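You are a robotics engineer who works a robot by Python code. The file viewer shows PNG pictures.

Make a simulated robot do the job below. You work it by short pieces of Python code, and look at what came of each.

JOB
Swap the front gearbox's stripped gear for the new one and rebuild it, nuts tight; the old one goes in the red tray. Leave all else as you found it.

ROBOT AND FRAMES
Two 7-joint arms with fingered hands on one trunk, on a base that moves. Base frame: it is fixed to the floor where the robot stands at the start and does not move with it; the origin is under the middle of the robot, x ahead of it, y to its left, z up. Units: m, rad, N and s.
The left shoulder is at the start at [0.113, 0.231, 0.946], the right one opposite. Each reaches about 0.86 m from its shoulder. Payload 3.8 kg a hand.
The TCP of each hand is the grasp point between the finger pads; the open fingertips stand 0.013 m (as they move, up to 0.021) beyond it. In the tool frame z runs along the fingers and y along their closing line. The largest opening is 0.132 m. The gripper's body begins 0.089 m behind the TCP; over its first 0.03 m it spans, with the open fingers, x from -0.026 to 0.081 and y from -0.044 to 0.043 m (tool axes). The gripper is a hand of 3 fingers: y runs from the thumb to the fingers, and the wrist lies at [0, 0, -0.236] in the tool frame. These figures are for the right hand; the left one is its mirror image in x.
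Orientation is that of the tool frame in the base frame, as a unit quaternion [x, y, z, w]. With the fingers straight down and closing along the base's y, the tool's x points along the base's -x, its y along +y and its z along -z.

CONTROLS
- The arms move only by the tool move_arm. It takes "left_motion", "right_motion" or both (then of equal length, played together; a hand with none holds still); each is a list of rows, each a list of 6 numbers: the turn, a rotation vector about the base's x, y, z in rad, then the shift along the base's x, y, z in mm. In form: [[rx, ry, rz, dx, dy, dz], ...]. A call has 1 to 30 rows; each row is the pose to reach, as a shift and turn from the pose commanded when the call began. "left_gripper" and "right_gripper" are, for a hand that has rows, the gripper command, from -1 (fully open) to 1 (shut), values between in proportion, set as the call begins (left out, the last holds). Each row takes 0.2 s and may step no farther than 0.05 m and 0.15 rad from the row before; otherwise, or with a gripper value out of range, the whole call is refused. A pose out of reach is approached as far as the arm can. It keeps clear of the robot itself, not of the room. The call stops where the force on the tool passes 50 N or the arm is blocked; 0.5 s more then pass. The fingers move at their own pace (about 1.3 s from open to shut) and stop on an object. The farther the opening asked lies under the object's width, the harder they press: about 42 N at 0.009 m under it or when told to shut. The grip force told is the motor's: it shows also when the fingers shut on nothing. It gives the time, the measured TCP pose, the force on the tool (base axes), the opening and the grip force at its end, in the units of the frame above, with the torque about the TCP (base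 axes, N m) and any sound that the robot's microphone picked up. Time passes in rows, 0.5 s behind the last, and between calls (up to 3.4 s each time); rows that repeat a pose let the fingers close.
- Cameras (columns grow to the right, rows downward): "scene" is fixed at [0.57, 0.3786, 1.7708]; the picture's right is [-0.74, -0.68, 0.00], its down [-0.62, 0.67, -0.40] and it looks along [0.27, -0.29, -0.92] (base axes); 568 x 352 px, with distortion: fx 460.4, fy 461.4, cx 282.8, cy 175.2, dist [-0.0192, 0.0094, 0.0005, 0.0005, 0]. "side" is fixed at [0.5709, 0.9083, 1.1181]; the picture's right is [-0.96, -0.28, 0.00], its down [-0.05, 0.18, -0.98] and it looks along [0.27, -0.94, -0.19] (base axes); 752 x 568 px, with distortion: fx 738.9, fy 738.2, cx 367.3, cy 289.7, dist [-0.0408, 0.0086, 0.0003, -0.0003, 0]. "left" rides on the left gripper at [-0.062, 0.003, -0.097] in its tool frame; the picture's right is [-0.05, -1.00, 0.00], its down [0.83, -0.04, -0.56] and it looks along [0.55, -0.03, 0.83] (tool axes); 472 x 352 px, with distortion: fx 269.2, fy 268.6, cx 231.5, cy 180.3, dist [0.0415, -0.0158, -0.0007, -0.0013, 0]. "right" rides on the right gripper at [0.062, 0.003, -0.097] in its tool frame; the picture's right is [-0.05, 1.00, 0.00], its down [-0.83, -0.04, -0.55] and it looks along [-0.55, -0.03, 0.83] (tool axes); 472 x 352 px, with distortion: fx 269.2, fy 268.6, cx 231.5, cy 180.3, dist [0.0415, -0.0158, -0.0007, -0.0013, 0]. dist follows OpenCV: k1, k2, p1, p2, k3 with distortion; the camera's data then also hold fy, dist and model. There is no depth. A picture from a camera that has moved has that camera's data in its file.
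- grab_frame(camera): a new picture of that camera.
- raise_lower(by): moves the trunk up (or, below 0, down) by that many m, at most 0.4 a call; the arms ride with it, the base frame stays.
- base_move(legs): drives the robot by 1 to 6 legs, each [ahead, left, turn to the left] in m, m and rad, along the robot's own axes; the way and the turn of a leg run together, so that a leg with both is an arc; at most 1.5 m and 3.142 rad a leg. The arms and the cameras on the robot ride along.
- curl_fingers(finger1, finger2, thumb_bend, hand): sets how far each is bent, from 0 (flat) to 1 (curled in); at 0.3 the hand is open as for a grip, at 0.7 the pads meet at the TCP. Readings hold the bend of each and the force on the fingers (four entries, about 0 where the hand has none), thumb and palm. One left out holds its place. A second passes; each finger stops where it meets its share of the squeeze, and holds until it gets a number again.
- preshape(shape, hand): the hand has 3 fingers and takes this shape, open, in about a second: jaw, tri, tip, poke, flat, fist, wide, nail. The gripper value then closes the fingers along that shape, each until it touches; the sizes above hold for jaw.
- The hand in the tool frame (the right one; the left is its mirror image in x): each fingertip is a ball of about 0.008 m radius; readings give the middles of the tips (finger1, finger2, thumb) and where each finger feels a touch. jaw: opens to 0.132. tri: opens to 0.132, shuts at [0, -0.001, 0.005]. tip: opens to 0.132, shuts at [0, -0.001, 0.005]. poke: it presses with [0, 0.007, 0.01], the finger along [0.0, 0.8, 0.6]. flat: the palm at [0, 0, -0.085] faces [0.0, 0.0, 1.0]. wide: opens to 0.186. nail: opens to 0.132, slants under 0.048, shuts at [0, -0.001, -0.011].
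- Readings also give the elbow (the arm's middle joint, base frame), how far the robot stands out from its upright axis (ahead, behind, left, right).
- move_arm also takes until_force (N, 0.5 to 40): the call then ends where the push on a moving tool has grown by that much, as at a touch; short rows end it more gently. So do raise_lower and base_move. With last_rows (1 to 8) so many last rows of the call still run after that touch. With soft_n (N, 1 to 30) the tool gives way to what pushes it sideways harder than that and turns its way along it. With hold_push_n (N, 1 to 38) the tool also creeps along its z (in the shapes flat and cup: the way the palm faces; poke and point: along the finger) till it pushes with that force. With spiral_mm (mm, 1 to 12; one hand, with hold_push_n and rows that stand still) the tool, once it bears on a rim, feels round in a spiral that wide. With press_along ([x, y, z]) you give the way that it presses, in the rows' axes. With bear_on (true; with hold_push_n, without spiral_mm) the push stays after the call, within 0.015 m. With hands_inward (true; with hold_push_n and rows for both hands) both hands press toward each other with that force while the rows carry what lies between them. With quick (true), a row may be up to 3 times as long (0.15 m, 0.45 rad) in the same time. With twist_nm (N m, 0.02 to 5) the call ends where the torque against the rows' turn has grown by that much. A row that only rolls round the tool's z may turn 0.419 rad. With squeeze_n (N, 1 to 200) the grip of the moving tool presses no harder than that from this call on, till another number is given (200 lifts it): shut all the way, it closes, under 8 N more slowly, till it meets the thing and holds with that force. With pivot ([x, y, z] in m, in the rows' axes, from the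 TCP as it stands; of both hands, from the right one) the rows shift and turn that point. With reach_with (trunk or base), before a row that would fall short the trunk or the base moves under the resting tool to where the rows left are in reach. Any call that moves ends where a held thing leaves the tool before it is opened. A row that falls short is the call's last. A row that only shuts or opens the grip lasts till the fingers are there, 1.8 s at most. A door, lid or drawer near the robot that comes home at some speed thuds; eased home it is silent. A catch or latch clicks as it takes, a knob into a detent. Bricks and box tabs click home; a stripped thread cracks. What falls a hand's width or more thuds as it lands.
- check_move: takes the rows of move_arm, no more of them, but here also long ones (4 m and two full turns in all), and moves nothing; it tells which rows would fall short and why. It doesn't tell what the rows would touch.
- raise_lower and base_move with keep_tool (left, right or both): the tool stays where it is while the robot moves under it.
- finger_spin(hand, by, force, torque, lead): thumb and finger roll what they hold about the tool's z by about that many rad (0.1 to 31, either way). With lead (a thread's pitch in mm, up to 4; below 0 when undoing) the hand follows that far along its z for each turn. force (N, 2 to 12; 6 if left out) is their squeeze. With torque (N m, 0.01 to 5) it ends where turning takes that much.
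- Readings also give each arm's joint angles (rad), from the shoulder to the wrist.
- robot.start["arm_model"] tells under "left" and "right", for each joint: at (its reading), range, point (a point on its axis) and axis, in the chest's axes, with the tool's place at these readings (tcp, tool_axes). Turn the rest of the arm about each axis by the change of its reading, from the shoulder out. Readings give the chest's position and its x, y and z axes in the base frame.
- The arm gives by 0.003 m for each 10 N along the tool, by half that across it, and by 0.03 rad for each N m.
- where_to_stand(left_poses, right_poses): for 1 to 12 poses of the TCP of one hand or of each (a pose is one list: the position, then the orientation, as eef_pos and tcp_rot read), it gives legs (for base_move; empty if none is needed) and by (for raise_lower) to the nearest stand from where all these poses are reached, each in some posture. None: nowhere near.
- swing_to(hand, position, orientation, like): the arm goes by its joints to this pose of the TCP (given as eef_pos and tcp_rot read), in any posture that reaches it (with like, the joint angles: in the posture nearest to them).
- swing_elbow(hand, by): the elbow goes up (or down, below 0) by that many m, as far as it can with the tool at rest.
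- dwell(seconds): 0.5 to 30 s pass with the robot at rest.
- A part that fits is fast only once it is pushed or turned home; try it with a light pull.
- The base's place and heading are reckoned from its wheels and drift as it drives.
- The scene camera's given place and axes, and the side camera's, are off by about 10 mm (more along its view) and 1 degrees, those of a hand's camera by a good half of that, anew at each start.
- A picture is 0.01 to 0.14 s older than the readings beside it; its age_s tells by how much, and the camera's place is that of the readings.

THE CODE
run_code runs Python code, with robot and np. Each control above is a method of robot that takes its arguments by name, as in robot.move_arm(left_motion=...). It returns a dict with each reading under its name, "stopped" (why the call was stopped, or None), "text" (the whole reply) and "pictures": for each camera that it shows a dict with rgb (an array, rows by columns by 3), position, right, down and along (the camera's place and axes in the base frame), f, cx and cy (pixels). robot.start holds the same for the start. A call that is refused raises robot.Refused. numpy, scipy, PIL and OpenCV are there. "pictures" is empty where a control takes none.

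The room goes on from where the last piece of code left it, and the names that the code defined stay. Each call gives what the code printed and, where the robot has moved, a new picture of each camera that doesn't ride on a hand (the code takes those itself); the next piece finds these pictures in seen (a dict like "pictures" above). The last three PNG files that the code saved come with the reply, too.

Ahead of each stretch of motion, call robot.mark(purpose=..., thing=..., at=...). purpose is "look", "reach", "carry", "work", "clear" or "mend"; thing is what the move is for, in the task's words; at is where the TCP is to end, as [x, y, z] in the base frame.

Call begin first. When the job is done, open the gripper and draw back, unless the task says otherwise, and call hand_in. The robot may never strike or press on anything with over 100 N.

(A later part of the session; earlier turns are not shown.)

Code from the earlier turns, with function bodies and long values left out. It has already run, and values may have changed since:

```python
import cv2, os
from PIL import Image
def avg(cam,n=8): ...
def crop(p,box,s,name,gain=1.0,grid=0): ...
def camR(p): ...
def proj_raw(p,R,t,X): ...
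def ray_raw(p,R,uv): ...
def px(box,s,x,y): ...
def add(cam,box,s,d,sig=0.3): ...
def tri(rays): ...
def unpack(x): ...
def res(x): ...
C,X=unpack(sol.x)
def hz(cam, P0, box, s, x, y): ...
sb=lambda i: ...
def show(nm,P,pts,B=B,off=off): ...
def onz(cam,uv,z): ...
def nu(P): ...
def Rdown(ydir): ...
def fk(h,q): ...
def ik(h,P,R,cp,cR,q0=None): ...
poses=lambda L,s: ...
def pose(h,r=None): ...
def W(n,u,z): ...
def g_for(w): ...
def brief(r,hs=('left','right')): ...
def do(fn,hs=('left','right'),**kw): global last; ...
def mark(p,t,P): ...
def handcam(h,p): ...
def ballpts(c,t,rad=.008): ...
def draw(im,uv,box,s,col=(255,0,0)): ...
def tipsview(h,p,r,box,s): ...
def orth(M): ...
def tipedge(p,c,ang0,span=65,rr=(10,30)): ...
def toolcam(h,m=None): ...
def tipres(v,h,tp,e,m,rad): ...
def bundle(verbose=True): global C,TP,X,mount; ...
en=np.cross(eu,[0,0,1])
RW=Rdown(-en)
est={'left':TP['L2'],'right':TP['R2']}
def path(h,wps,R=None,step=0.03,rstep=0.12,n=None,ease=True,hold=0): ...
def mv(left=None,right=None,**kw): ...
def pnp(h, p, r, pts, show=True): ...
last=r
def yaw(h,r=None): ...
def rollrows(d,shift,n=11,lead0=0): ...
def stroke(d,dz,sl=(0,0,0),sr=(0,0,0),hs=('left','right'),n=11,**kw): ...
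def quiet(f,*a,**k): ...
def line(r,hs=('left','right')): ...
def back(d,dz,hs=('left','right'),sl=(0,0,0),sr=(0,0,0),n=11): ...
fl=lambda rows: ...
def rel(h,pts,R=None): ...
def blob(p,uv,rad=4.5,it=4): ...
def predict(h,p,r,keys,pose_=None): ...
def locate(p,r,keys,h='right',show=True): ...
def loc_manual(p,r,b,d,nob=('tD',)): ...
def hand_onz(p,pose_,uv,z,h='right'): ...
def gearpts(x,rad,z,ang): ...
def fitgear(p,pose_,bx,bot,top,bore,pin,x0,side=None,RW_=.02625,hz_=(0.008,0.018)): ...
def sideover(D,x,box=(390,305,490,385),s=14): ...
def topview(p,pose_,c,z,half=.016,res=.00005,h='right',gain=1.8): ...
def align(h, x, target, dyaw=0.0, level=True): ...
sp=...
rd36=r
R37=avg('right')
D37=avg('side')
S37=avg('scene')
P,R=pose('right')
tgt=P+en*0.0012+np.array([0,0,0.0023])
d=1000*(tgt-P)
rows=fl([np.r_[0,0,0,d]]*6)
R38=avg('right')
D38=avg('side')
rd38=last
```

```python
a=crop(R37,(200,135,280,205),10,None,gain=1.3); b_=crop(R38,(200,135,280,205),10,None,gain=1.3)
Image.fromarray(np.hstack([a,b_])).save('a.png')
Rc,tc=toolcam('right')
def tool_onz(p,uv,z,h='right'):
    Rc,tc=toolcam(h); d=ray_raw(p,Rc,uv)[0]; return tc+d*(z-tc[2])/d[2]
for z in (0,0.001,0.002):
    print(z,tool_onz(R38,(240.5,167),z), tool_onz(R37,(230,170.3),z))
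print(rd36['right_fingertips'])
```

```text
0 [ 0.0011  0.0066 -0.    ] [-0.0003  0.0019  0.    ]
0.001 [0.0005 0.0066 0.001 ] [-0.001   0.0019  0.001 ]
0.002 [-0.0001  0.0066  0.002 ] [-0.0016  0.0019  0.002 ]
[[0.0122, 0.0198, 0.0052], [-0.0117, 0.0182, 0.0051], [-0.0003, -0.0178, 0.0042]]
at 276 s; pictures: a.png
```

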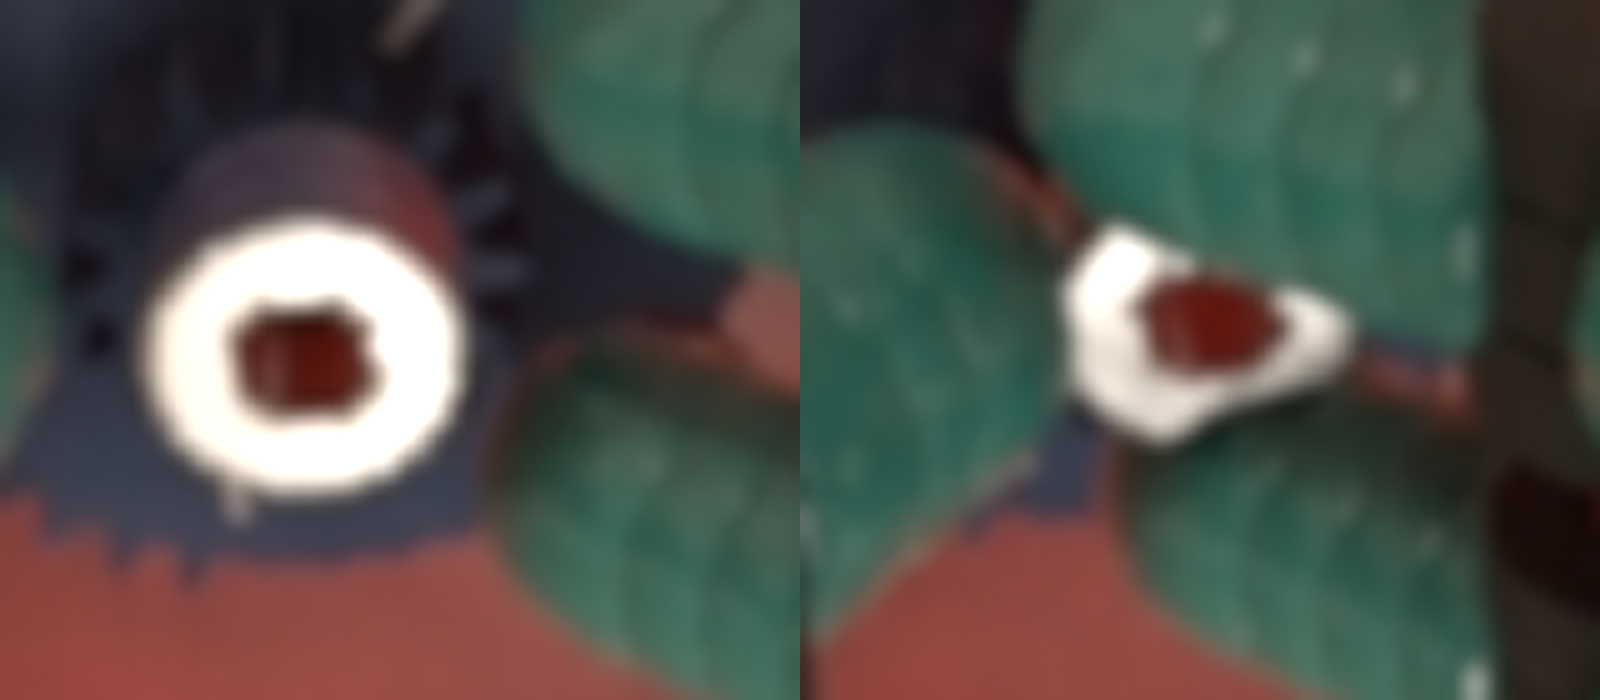

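```python
names=sorted([k for k in globals() if k.startswith('rd') and isinstance(globals()[k],dict)],key=lambda k:globals()[k].get('time',0))
for k in names:
    r=globals()[k]
    if 'right_touch' in r:
        print(k,round(r['time'],1),r['right_shape'],'open',r['right_opening'],'ff',r['right_finger forces'][:5],'\n   tips',(np.array(r['right_fingertips'])*1000).round(1).tolist(),'\n   touch',[None if t is None else (np.array(t)*1000).round(1).tolist() for t in r['right_touch']])
print(last['text'][:3000])
```

```text
rd12 207.8 tip open 0.0418 ff [6.2, 6.3, 0.0, 0.0, 13.4] 
   tips [[12.1, 28.0, 5.6], [-12.4, 28.6, 5.0], [-0.4, -29.6, 3.8]] 
   touch [[10.5, 22.6, 5.1], [-10.2, 23.0, 4.7], [0.3, -23.1, 4.0]]
rd13 210.3 tip open 0.0417 ff [6.7, 6.6, 0.0, 0.0, 13.0] 
   tips [[12.1, 28.0, 5.6], [-12.4, 28.6, 5.0], [0.6, -29.9, 3.9]] 
   touch [[10.2, 22.4, 4.7], [-10.3, 23.0, 5.5], [-1.7, -23.6, 4.0]]
rd17 220.6 tip open 0.0417 ff [2.9, 2.7, 0.0, 0.0, 5.6] 
   tips [[12.0, 30.6, 4.6], [-12.3, 29.8, 4.8], [-0.5, -28.5, 4.1]] 
   touch [[10.0, 23.3, 5.2], [-9.3, 23.8, 4.6], [0.4, -21.9, 4.0]]
rd18 223.4 tip open 0.0411 ff [7.2, 6.9, 0.1, 0.1, 13.6] 
   tips [[12.3, 28.7, 5.1], [-12.3, 29.5, 4.9], [-0.5, -28.5, 4.1]] 
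   touch [[10.6, 21.7, 4.8], [-9.6, 23.7, 4.6], [-1.3, -22.9, 4.5]]
rd22 238.7 tip open 0.057 ff [0.1, 0.4, 0.0, 0.0, 0.0] 
   tips [[12.4, 36.7, 5.1], [-12.4, 35.8, 4.3], [-0.7, -38.0, 3.9]] 
   touch [None, [-13.2, 36.7, 13.3], None]
rd24 241.6 tip open 0.0321 ff [3.9, 3.8, 0.0, 0.0, 7.3] 
   tips [[11.3, 23.1, 4.5], [-12.1, 23.3, 3.6], [-0.2, -22.2, 2.7]] 
   touch [[7.5, 22.8, 13.2], [-6.8, 22.2, 13.2], [-2.9, -25.1, 13.4]]
rd26 252.5 nail open 0.0282 ff [0.4, 0.5, 0.0, 0.1, 0.0] 
   tips [[11.3, 22.9, -11.2], [-11.7, 22.0, -10.9], [0.2, -22.5, -12.1]] 
   touch [[13.2, 16.6, -2.6], [-10.1, 16.9, -3.2], None]
rd28 255.3 nail open 0.0091 ff [3.4, 3.7, 0.0, 0.0, 6.8] 
   tips [[12.0, 11.0, -11.4], [-11.0, 11.5, -11.0], [-0.5, -15.3, -12.0]] 
   touch [[7.0, 4.9, -6.5], [-7.4, 7.4, -7.2], [-0.3, -9.3, -11.2]]
rd29 259.0 nail open 0.0091 ff [3.2, 3.9, 0.1, 0.0, 6.1] 
   tips [[12.0, 11.0, -11.4], [-11.0, 11.5, -11.0], [-0.5, -15.3, -12.0]] 
   touch [[6.7, 4.8, -7.1], [-6.8, 7.2, -6.4], [-0.9, -9.1, -8.8]]
rd30 259.8 nail open 0.0091 ff [3.1, 3.8, 0.0, 0.1, 6.2] 
   tips [[12.0, 11.0, -11.4], [-11.0, 11.5, -11.0], [-0.5, -15.3, -12.0]] 
   touch [[6.9, 4.6, -7.7], [-6.1, 7.1, -7.1], [-0.7, -8.4, -9.4]]
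rd31 261.4 nail open 0.0078 ff [4.6, 3.8, 0.1, 0.0, 6.2] 
   tips [[11.7, 9.7, -11.2], [-11.0, 11.5, -11.0], [-0.3, -15.0, -11.4]] 
   touch [[6.8, 5.1, -4.6], [-7.6, 7.3, -6.0], [0.0, -9.4, -10.0]]
rd32 264.3 nail open 0.0085 ff [2.9, 5.0, 0.0, 0.0, 7.9] 
   tips [[11.7, 9.7, -11.2], [-11.0, 11.5, -11.0], [0.5, -14.6, -11.9]] 
   touch [[6.2, 5.7, -5.8], [-7.1, 6.4, -6.3], [0.3, -10.5, -9.7]]
rd33 266.9 nail open 0.0086 ff [4.5, 4.8, 0.1, 0.0, 7.1] 
   tips [[11.7, 9.7, -11.2], [-11.0, 11.5, -11.0], [0.5, -14.6, -11.9]] 
   touch [[6.9, 4.7, -5.4], [-7.4, 7.4, -6.3], [0.2, -10.1, -9.5]]
rd38 276.4 tip open 0.0027 ff [1.4, 3.3, 0.0, 0.0, 4.3] 
   tips [[11.9, 6.6, 3.5], [-12.1, 9.5, 5.0], [0.5, -8.4, 3.3]] 
   touch [[7.1, 6.8, 5.8], [-6.7, 8.0, 9.7], [-0.9, -6.2, 10.1]]
time: 276.4
left_eef_pos: [0.9343, 0.4929, 0.9401]
left_tcp_rot: [-0.589, 0.808, 0.0, 0.0]
left_wrist_force: [-0.7, 0.3, -2.0]
left_mean force: [-0.12, -0.07, -1.65]
left_moment: [-0.01, 0.02, 0.01]
left_opening: 0.0324
left_gripper_force: 22.2
left_shape: tip
left_bend: [0.6, 0.6, 0.6]
left_finger forces: [9.2, 12.1, 0.0, 0.0, 21.4, 0.0]
left_fingertips: [[-0.012, 0.0236, 0.005], [0.0112, 0.0243, 0.0047], [-0.0002, -0.0253, 0.0034]]
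left_touch: [[-0.0124, 0.0187, 0.005], [0.0109, 0.0187, 0.0055], [-0.0004, -0.0181, 0.0039]]
left_joint angles: [2.34, 1.731, -1.616, 1.658, -1.274, 1.674, 0.417]
left_elbow: [0.6968, 0.6658, 1.1367]
right_eef_pos: [0.8522, 0.2883, 0.8328]
right_tcp_rot: [-0.587, 0.81, 0.002, -0.001]
right_wrist_force: [1.2, 0.4, 1.8]
right_mean force: [-0.25, 0.04, 0.96]
right_moment: [-0.03, -0.02, -0.01]
right_opening: 0.0027
right_gripper_force: 6.4
right_shape: tip
right_bend: [0.71, 0.69, 0.7]
right_finger forces: [1.4, 3.3, 0.0, 0.0, 4.3, 0.0]
right_fingertips: [[0.0119, 0.0066, 0.0035], [-0.0121, 0.0095, 0.005], [0.0005, -0.0084, 0.0033]]
right_touch: [[0.0071, 0.0068, 0.0058], [-0.0067, 0.008, 0.0097], [-0.0009, -0.0062, 0.0101]]
right_joint angles: [2.234, 0.059, -1.265, 0.904, 1.592, -1.62, -1.812]
right_elbow: [0.6702, 0.052, 1.0551]
right joints allow a turn about the tool's z of: [4.712, -1.047]
trunk travel left (down, up): [-0.334, 0.148]
robot x, y, heading: [0.335, 0.2414, -0.311]
stands out: [0.563, 0.282, 0.59, 0.316]
chest position: [0.3795, 0.2252, 1.0311]
chest axes: [[0.8207, -0.2637, -0.5069], [0.3059, 0.9521, 0.0], [0.4826, -0.155, 0.862]]
at 276 s; pictures: none, as the robot has not moved
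```

```python
R39=avg('right',24); L39=avg('left',24); D39=avg('side',24)
a=crop(R39,(185,115,295,215),9,'a.png',gain=1.8)
Rc,tc=toolcam('left'); P,R=pose('left')
uv=proj_raw(L39,R@Rc,P+R@tc,np.array([sp]))[0]; print(uv)
u0,v0=int(uv[0]),int(uv[1])
crop(L39,(u0-45,v0-45,u0+45,v0+45),10,'b.png',gain=1.5)
crop(D39,(240,430,305,490),15,'c.png',gain=2.0)
```

```text
[210.5372 277.4577]
at 276 s; pictures: a.png, b.png, c.png
```

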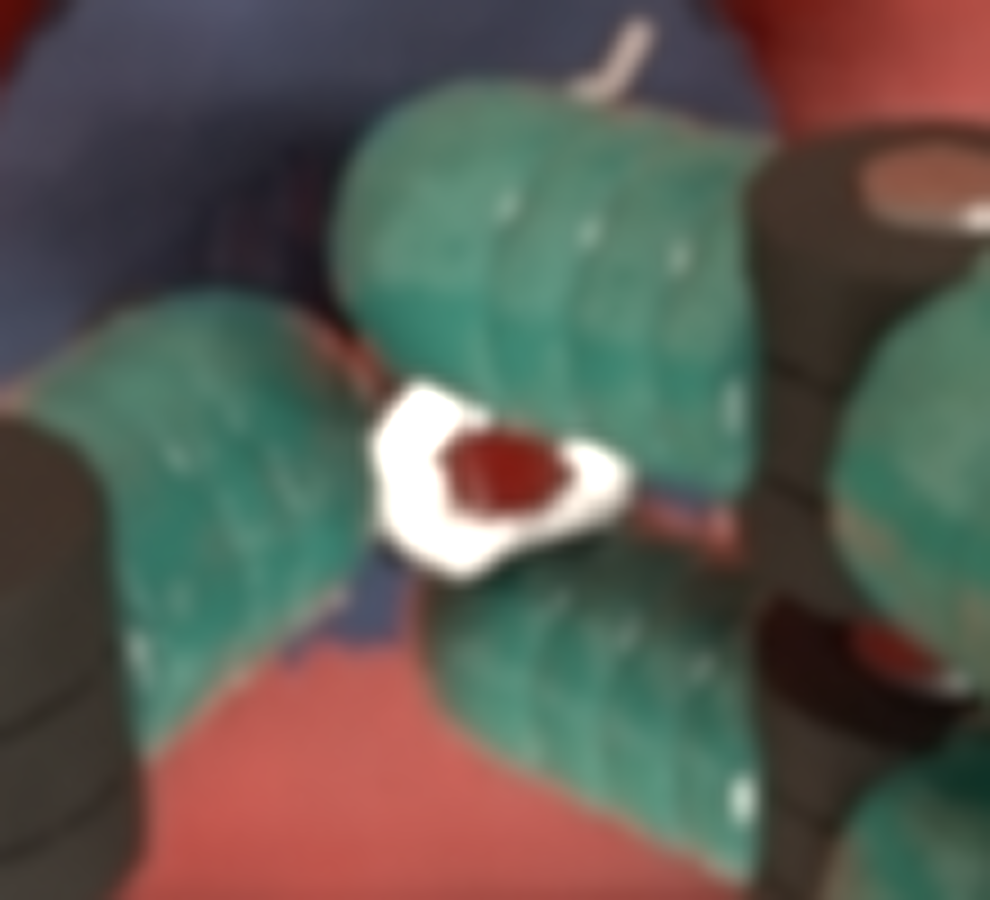

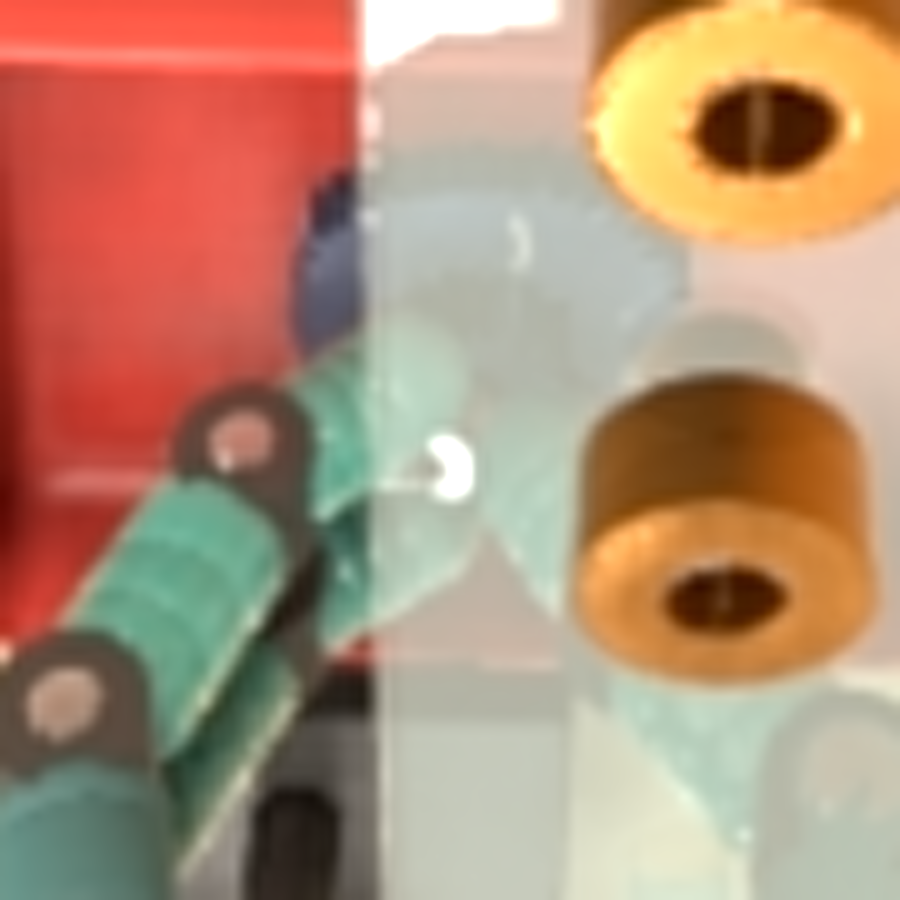

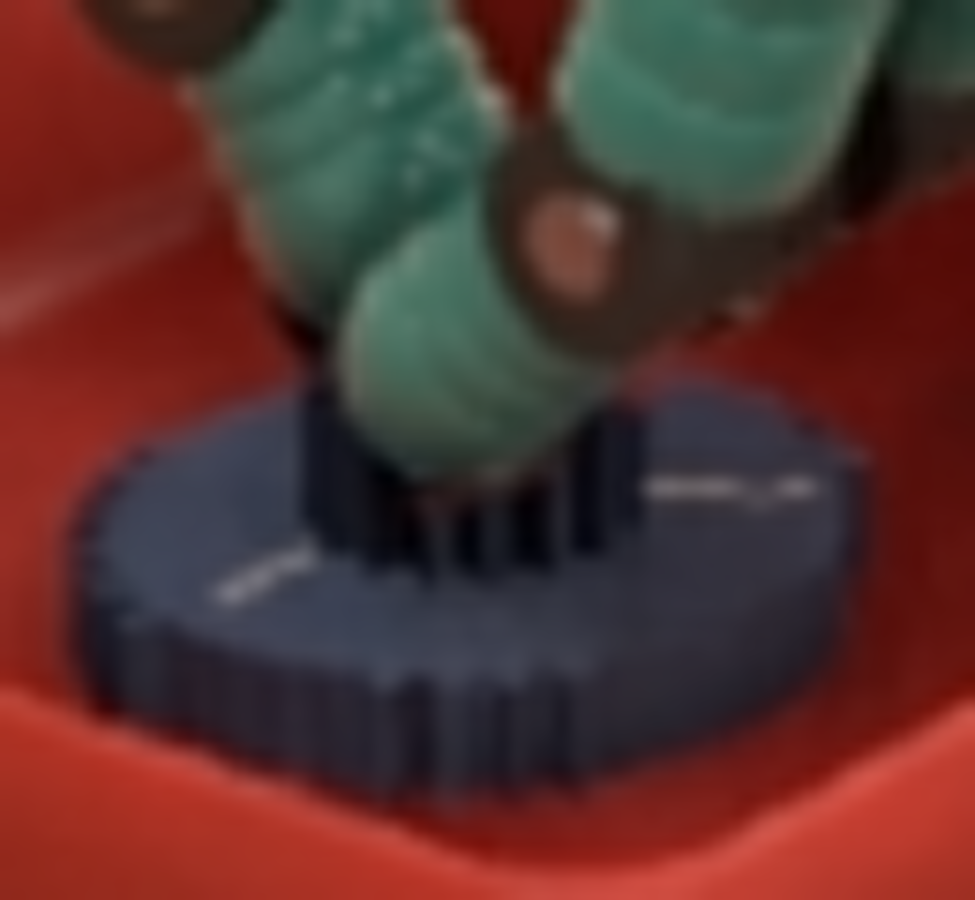

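```python
def overlay_tool(p,box,s,name,balls=(),circ=(),gain=1.6,h='right'):
    Rc,tc=toolcam(h); im=crop(p,box,s,None,gain=gain).copy()
    def to(uv): return ((uv-np.array(box[:2])+.5)*s).astype(int)
    for c,r in balls:
        c=np.array(c); d=c-tc; d/=np.linalg.norm(d); a=np.cross(d,[0,1,0]); a/=np.linalg.norm(a); b2=np.cross(d,a)
        t=np.linspace(0,2*np.pi,40); Q=c+r*(np.outer(np.cos(t),a)+np.outer(np.sin(t),b2))
        for q in to(proj_raw(p,Rc,tc,Q)): cv2.circle(im,tuple(q),1,(255,255,0),-1)
    for c,r in circ:
        t=np.linspace(0,2*np.pi,40); Q=np.array(c)+r*np.c_[np.cos(t),np.sin(t),0*t]
        for q in to(proj_raw(p,Rc,tc,Q)): cv2.circle(im,tuple(q),1,(255,0,255),-1)
    if name: Image.fromarray(im).save(name)
    return im
_=overlay_tool(R39,(185,115,295,215),9,'a.png',balls=[(t,.008) for t in rd38['right_fingertips']],circ=[((0.0003,0.0066,0.0013),.0065),((0.0003,0.0066,0.0013),.003),((0.0003,0.0066,0.0103),.0065)])
_=overlay_tool(R37,(185,115,295,215),9,'b.png',balls=[(t,.008) for t in rd36['right_fingertips']],circ=[((-0.0003,0.0019,0.0),.0065),((-0.0003,0.0019,0.0),.003),((-0.0003,0.0019,0.009),.0065),((-0.0003,0.0019,0.009),.01125)])
print(R37['f32'][168:173,216:222].round(0)[:,:,1], R39['f32'][164:169,226:233].round(0)[:,:,1])
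```

```text
[[166. 193. 201. 205. 208. 197.]
 [171. 194. 202. 205. 207. 195.]
 [171. 195. 202. 205. 206. 196.]
 [171. 194. 201. 204. 206. 199.]
 [168. 192. 199. 202. 206. 202.]] [[106. 157. 195. 209. 209. 203. 183.]
 [104. 156. 191. 202. 201. 188. 157.]
 [ 95. 146. 182. 194. 194. 182. 153.]
 [ 85. 132. 170. 185. 188. 182. 166.]
 [ 75. 119. 158. 176. 180. 179. 172.]]
at 276 s; pictures: a.png, b.png
```

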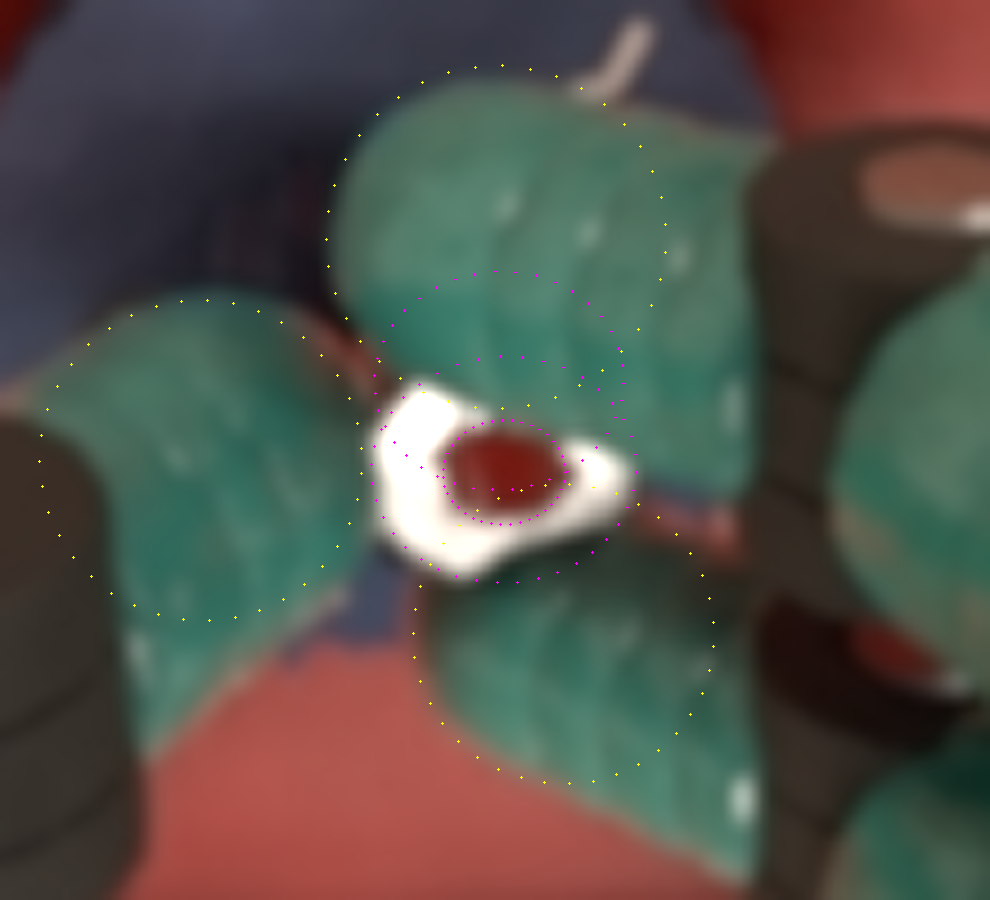

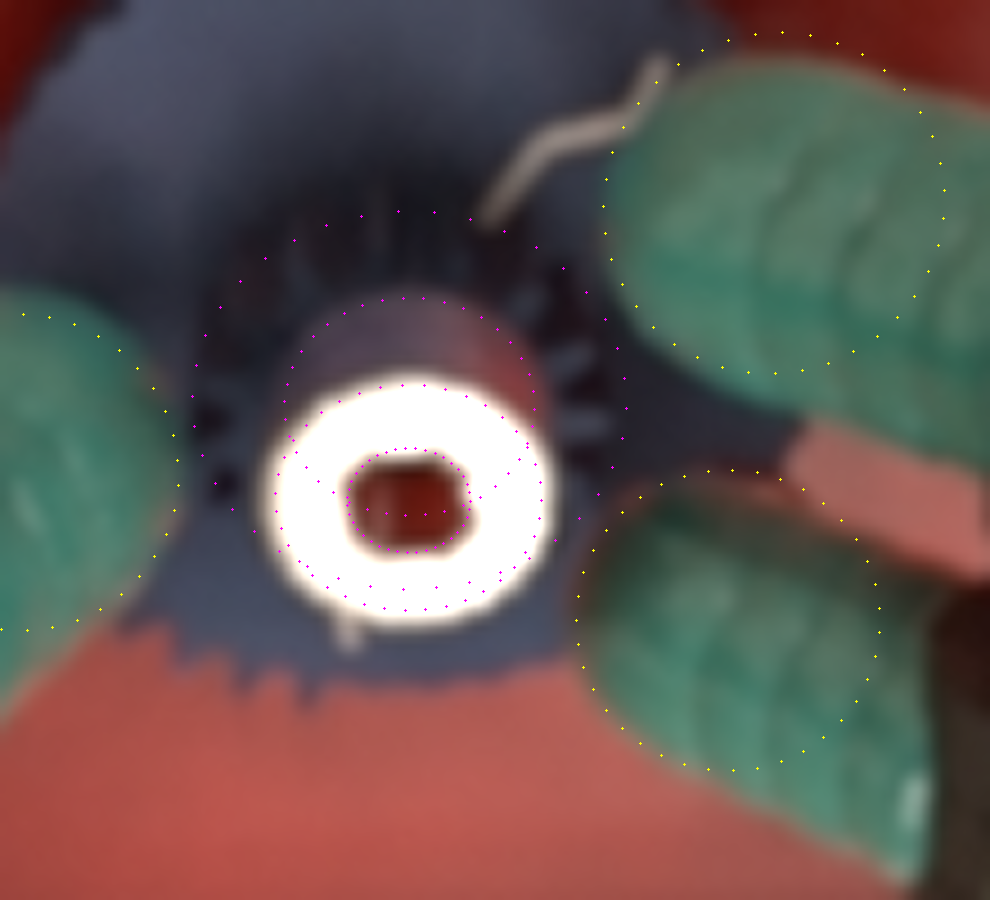

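```python
P,R=pose('right')
mark('carry','spacer',P+np.array([0,0,0.006]))
r=do('curl_fingers',hs=('right',),thumb_bend=0.685,hand='right')
R40=avg('right'); rd40=last
a=crop(R40,(185,115,295,215),7,None,gain=1.5)
print(r['right_bend'])
Image.fromarray(a).save('a.png')
```

```text
t 277.3 stopped: None
  right nuz [0.0259 0.2329 0.8323] rot [-0.     0.003  0.001] F [0.1 0.3 0.9] M [-0.01 -0.    0.  ] open 0.0075 grip 0.4 ff [0.5, 0.5, 0.0, 0.0, 0.2, 0.1] tips [[0.0119, 0.0066, 0.0035], [-0.0124, 0.0097, 0.0059], [-0.0003, -0.0122, 0.0035]]
  extra {'left_mean force': [-0.02, 0.07, -1.33], 'left_touch': [[-0.012, 0.0198, 0.0052], [0.0112, 0.0182, 0.0048], [-0.0003, -0.0185, 0.004]], 'right_mean force': [-0.12, 0.21, 0.15], 'right_touch': [[0.0077, 0.006, 0.0033], [-0.0066, 0.0069, 0.0051], None]}
[0.71, 0.69, 0.67]
at 277 s; pictures: scene, side, a.png
```

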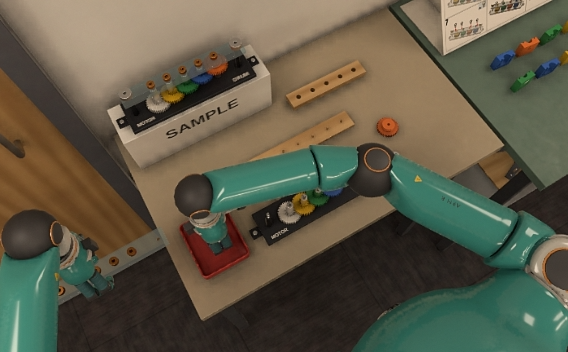

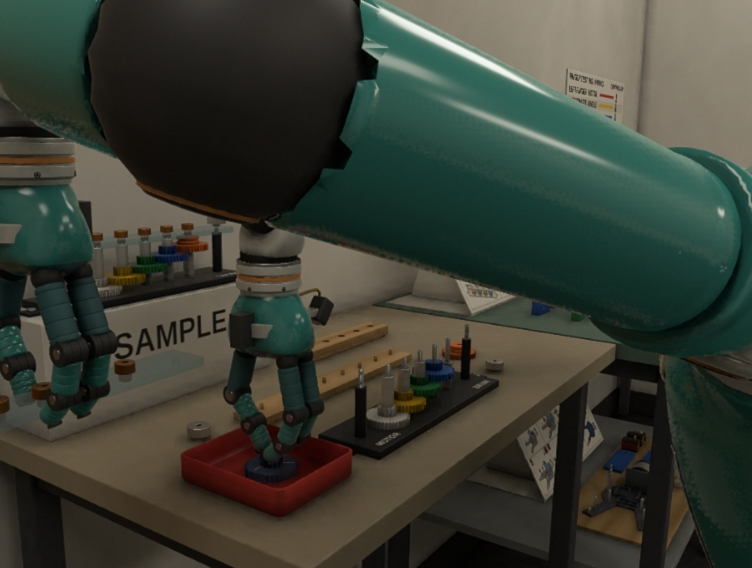

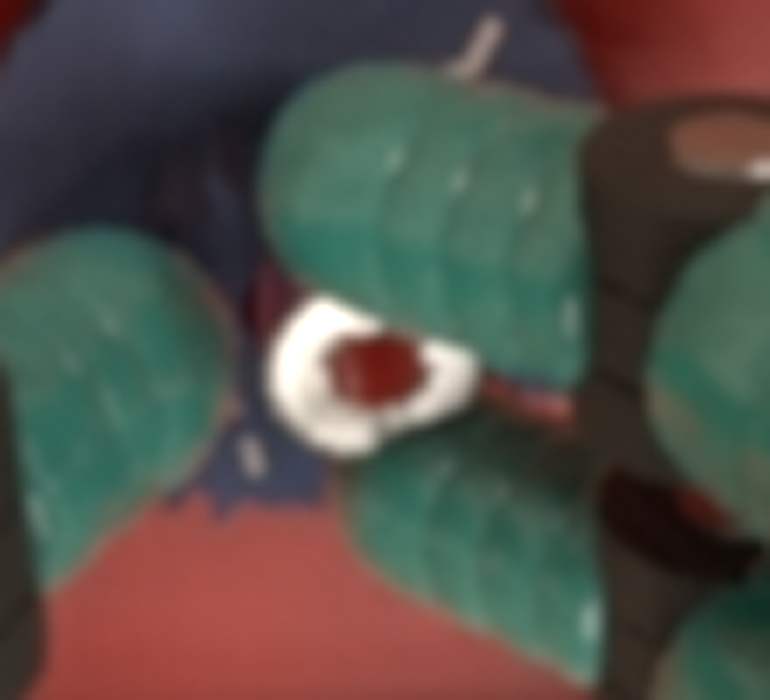

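```python
P,R=pose('right')
mark('mend','spacer',P)
r=do('curl_fingers',hs=('right',),finger2=0.63,thumb_bend=0.63,hand='right')
R41=avg('right'); rd41=last
a=crop(R40,(185,115,295,215),7,None,gain=1.5); b_=crop(R41,(185,115,295,215),7,None,gain=1.5)
print(r['right_bend'])
Image.fromarray(np.hstack([a,b_])).save('a.png')
```

```text
t 278.6 stopped: None
  right nuz [0.0259 0.2329 0.8324] rot [-0.     0.003  0.001] F [-0.3  0.7  0.6] M [ 0.02 -0.06 -0.02] open 0.0148 grip 0.1 ff [0.1, 0.0, 0.0, 0.0, 0.0, 0.1] tips [[0.0119, 0.0066, 0.0035], [-0.0122, 0.0164, 0.0054], [0.001, -0.0201, 0.004]]
  extra {'left_mean force': [0.06, 0.04, -1.46], 'left_touch': [[-0.0123, 0.0196, 0.0049], [0.0104, 0.0196, 0.0053], [0.0004, -0.019, 0.0042]], 'right_mean force': [-0.04, 0.08, 0.0]}
[0.71, 0.65, 0.63]
at 279 s; pictures: scene, side, a.png
```

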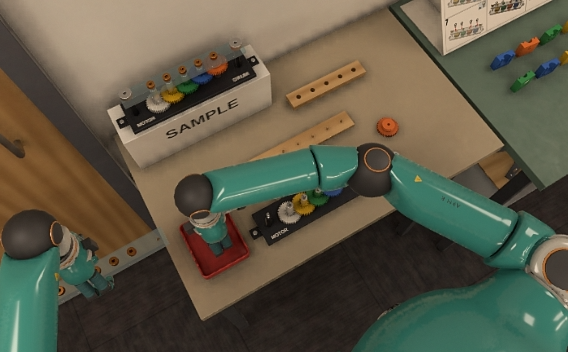

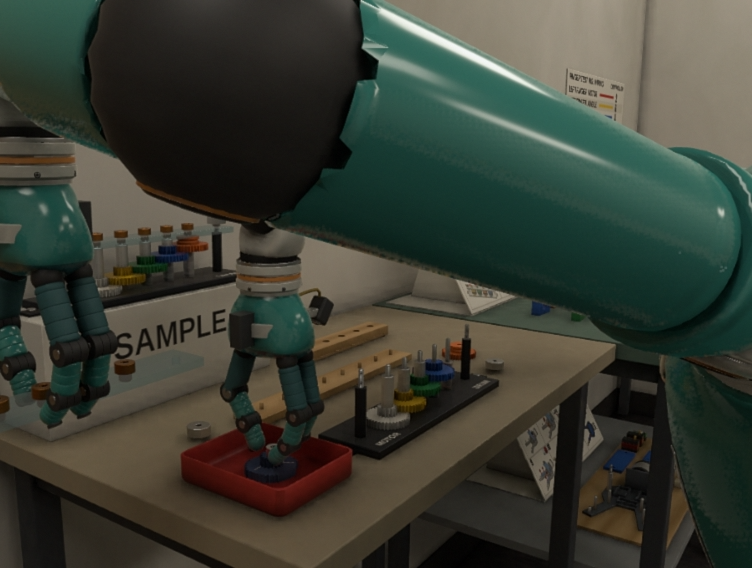

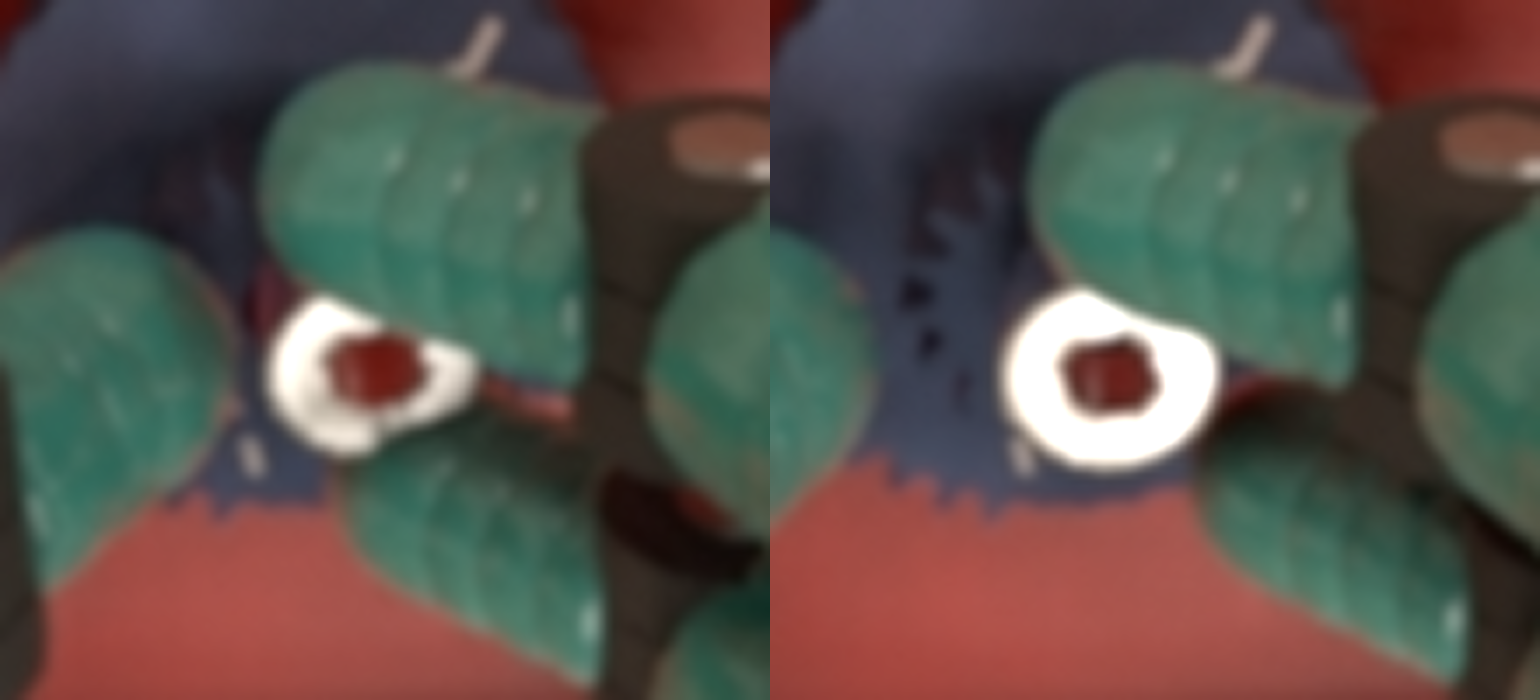

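```python
uv=px((185,115),7,340,378); print(uv)
for z in (0.0005,0.001,0.0015): print(tool_onz(R41,uv,z))
s_t=tool_onz(R41,uv,0.001)
P,R=pose('right')
want=np.array([-0.006,-0.0003,0.001])
d=RW@(s_t-want); d[2]=0
print(nu(P+d), d)
mark('mend','spacer',P+d)
rows=fl([np.r_[0,0,0,1000*d*a] for a in (0.4,0.8,1,1)])
r=mv(right=rows,right_gripper=g_for(0.024))
R42=avg('right'); rd42=last
crop(R42,(175,115,295,225),7,'a.png',gain=1.5)
```

```text
(233.14285714285714, 168.57142857142856)
[0.0002 0.0033 0.0005]
[-0.0001  0.0033  0.001 ]
[-0.0004  0.0033  0.0015]
[0.0223 0.227  0.8324] [-0.0053 -0.0044  0.    ]
t 279.6 stopped: None
  right nuz [0.0213 0.2272 0.8323] rot [0.001 0.004 0.001] F [-0.1  0.2  0.1] M [-0.01 -0.    0.  ] open 0.0227 grip 0.1 ff [0.0, 0.0, 0.1, 0.0, 0.0, 0.0] tips [[0.0116, 0.0201, 0.0056], [-0.0121, 0.0198, 0.0058], [0.0001, -0.0209, 0.0042]]
  extra {'left_touch': [[-0.012, 0.0195, 0.0044], [0.0115, 0.0186, 0.005], [0.0001, -0.0188, 0.0039]], "right joints allow a turn about the tool's z of": [4.712, -1.222]}
  est right [0.0223 0.227  0.8328]
at 280 s; pictures: scene, side, a.png
```

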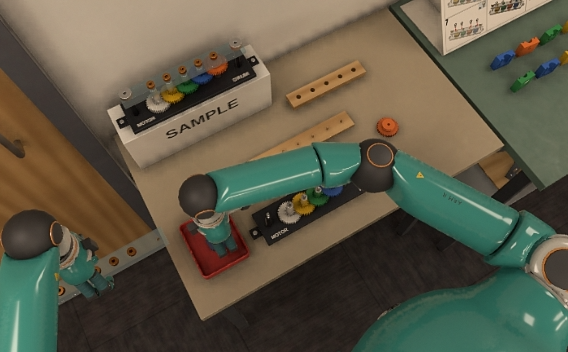

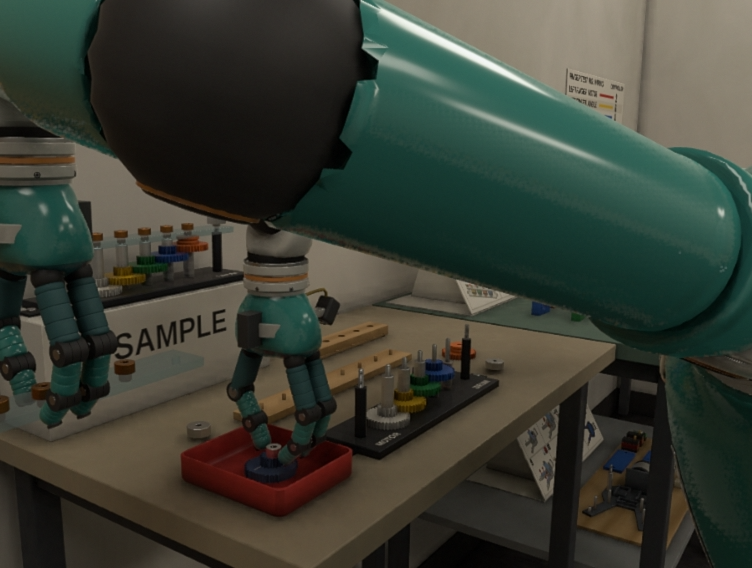

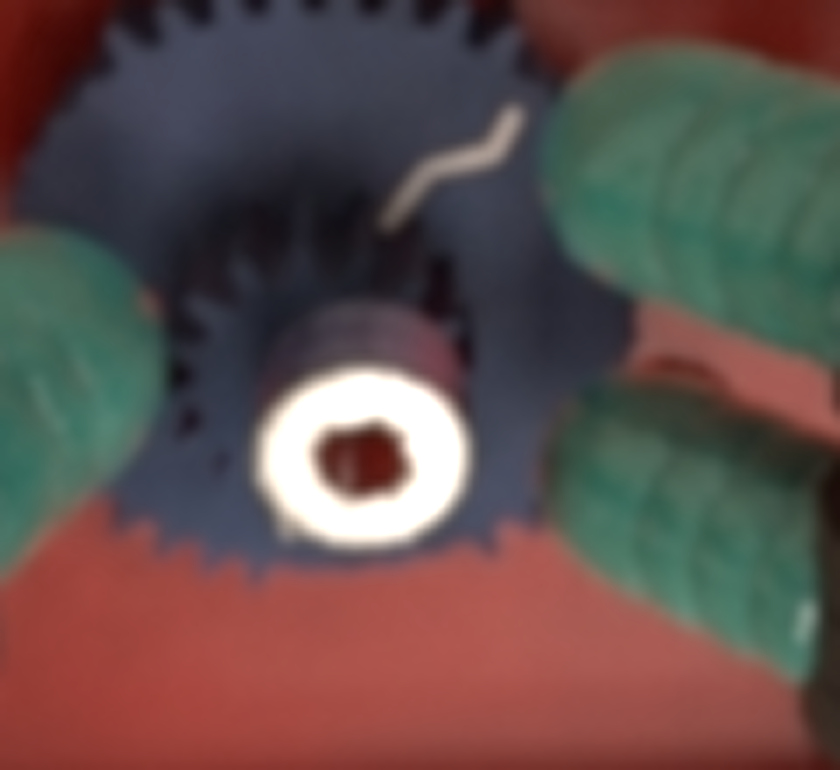

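```python
uv=px((175,115),7,363,458); print(uv, tool_onz(R42,uv,0.001))
P,R=pose('right')
mark('mend','spacer',P)
r=do('curl_fingers',hs=('right',),finger2=0.71,thumb_bend=0.71,hand='right')
R43=avg('right'); rd43=last; D43=avg('side')
print(r['right_bend'])
crop(R43,(175,115,295,225),7,'a.png',gain=1.5)
crop(D43,(240,420,315,490),12,'c.png',gain=2.0)
```

```text
(226.42857142857144, 180.0) [-0.0061  0.      0.001 ]
t 280.9 stopped: None
  right nuz [0.0213 0.2274 0.8323] rot [-0.     0.003  0.001] F [0.6 0.4 0.4] M [0. 0. 0.] open 0.018 grip 2.1 ff [0.0, 2.2, 0.1, 0.0, 2.2, 0.1] tips [[0.0116, 0.0201, 0.0056], [-0.0122, 0.0126, 0.0058], [0.0001, -0.01, 0.0043]]
  extra {'left_mean force': [0.02, -0.33, -1.7], 'left_touch': [[-0.0118, 0.0187, 0.0049], [0.0111, 0.0187, 0.0057], [-0.0003, -0.0189, 0.004]], 'right_mean force': [0.15, 0.24, -0.18], 'right_touch': [None, [-0.0087, 0.0078, 0.0049], [-0.0023, -0.0034, 0.0045]]}
[0.63, 0.67, 0.69]
at 281 s; pictures: scene, side, a.png, c.png
```

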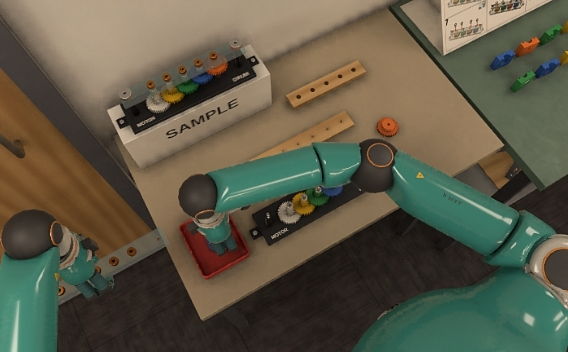

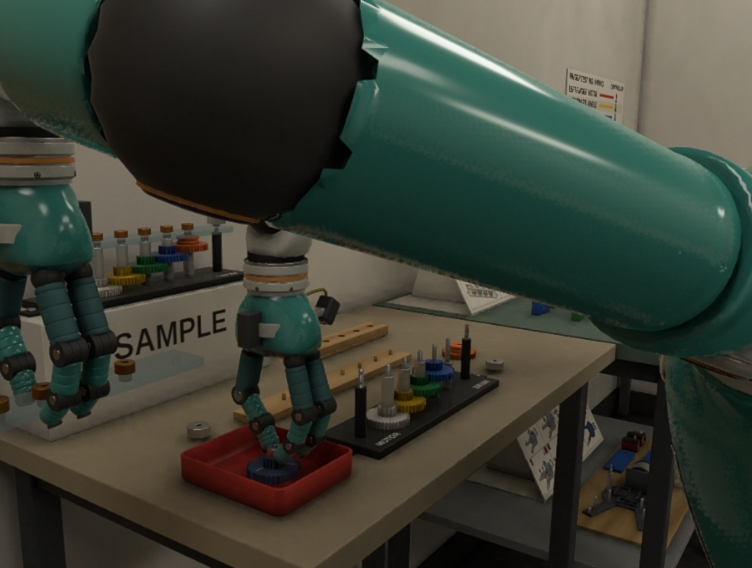

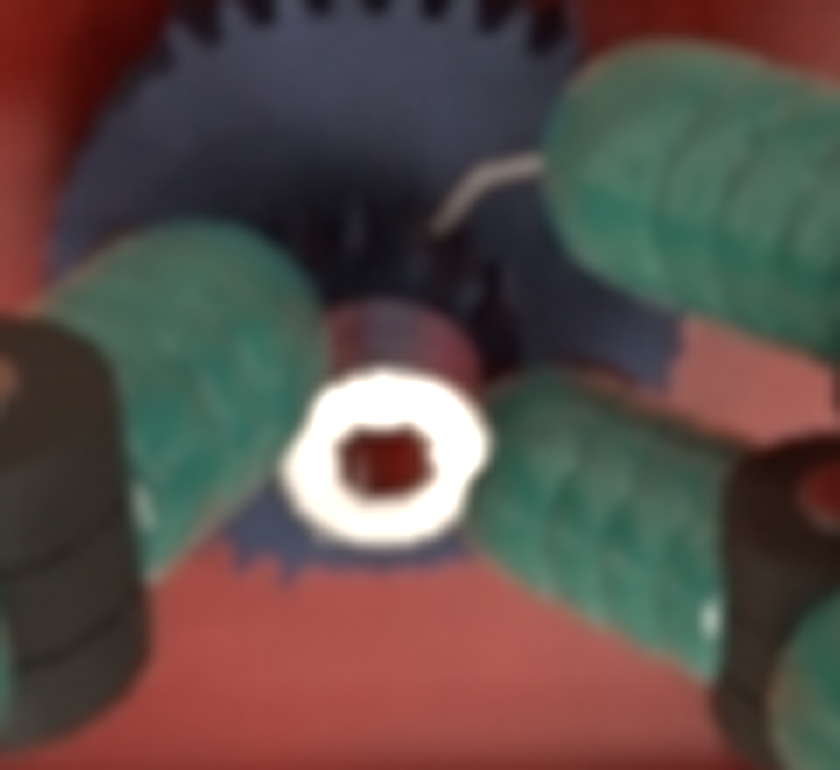

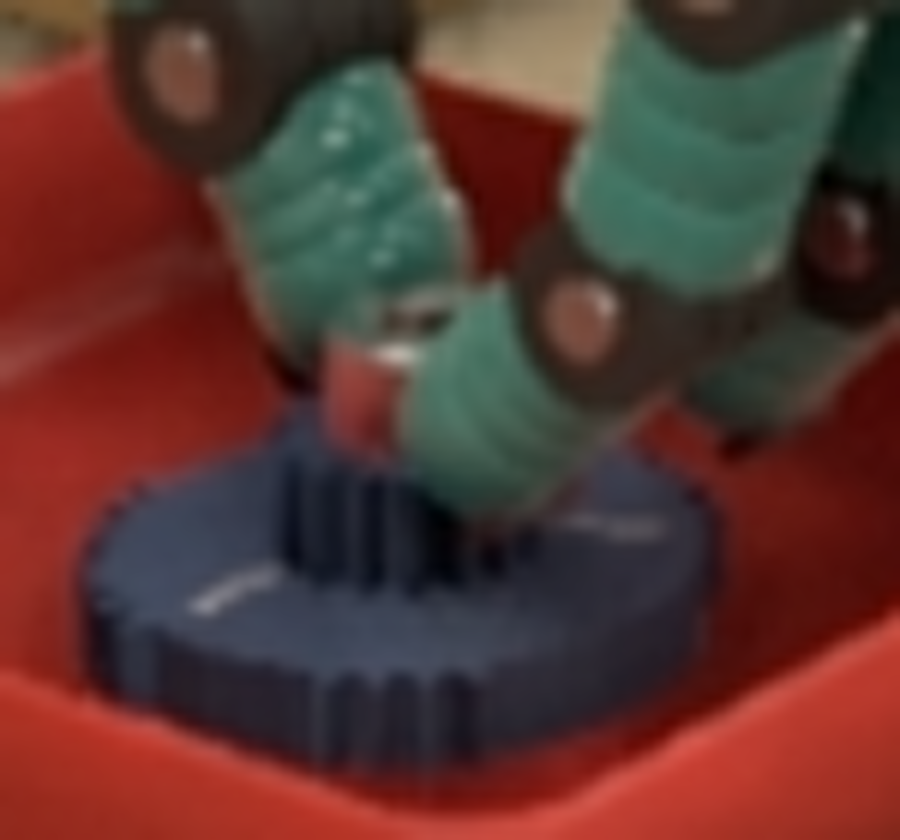

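```python
uv=px((175,115),7,385,460); s_t=tool_onz(R43,uv,0.001); print(s_t)
est['right']=(pose('right')[0],RW)
tgt=W(s_t[1],-0.035+s_t[0],0.8945)
mark('carry','spacer',tgt)
rows=path('right',[W(0.0213,0.2272,0.862),W(0.019,0.212,0.893),W(0.012,0.17,0.909),W(0.004,0.09,0.910),W(0.0013,-0.015,0.906),W(s_t[1],-0.035+s_t[0]+0.002,0.901),tgt],RW,step=0.028,hold=1)
print(len(rows))
r=mv(right=rows)
R44=avg('right',12); rd44=last; D44=avg('side',12)
crop(R44,(90,0,370,352),4,'a.png',gain=1.3)
crop(D44,(360,290,500,410),7,'b.png',gain=1.6)
```

```text
[-0.0063  0.0014  0.001 ]
16
t 284.5 stopped: None
  right nuz [ 0.0031 -0.0419  0.8958] rot [0.001 0.004 0.001] F [-0.2 -0.1 -0.9] M [-0.01 -0.01 -0.01] open 0.0156 grip 4.2 ff [0.1, 3.9, 0.0, 0.0, 3.8, 0.0] tips [[0.0116, 0.0201, 0.0056], [-0.0123, 0.0154, 0.007], [0.0003, -0.0079, 0.0039]]
  extra {'left_touch': [[-0.0121, 0.0192, 0.0046], [0.0114, 0.0193, 0.0051], [-0.0003, -0.0187, 0.0042]], 'right_touch': [None, [-0.0091, 0.0104, 0.006], [-0.0026, -0.002, 0.005]], "right joints allow a turn about the tool's z of": [4.712, -1.222]}
  est right [ 0.0014 -0.0413  0.8945]
at 285 s; pictures: scene, side, a.png, b.png
```

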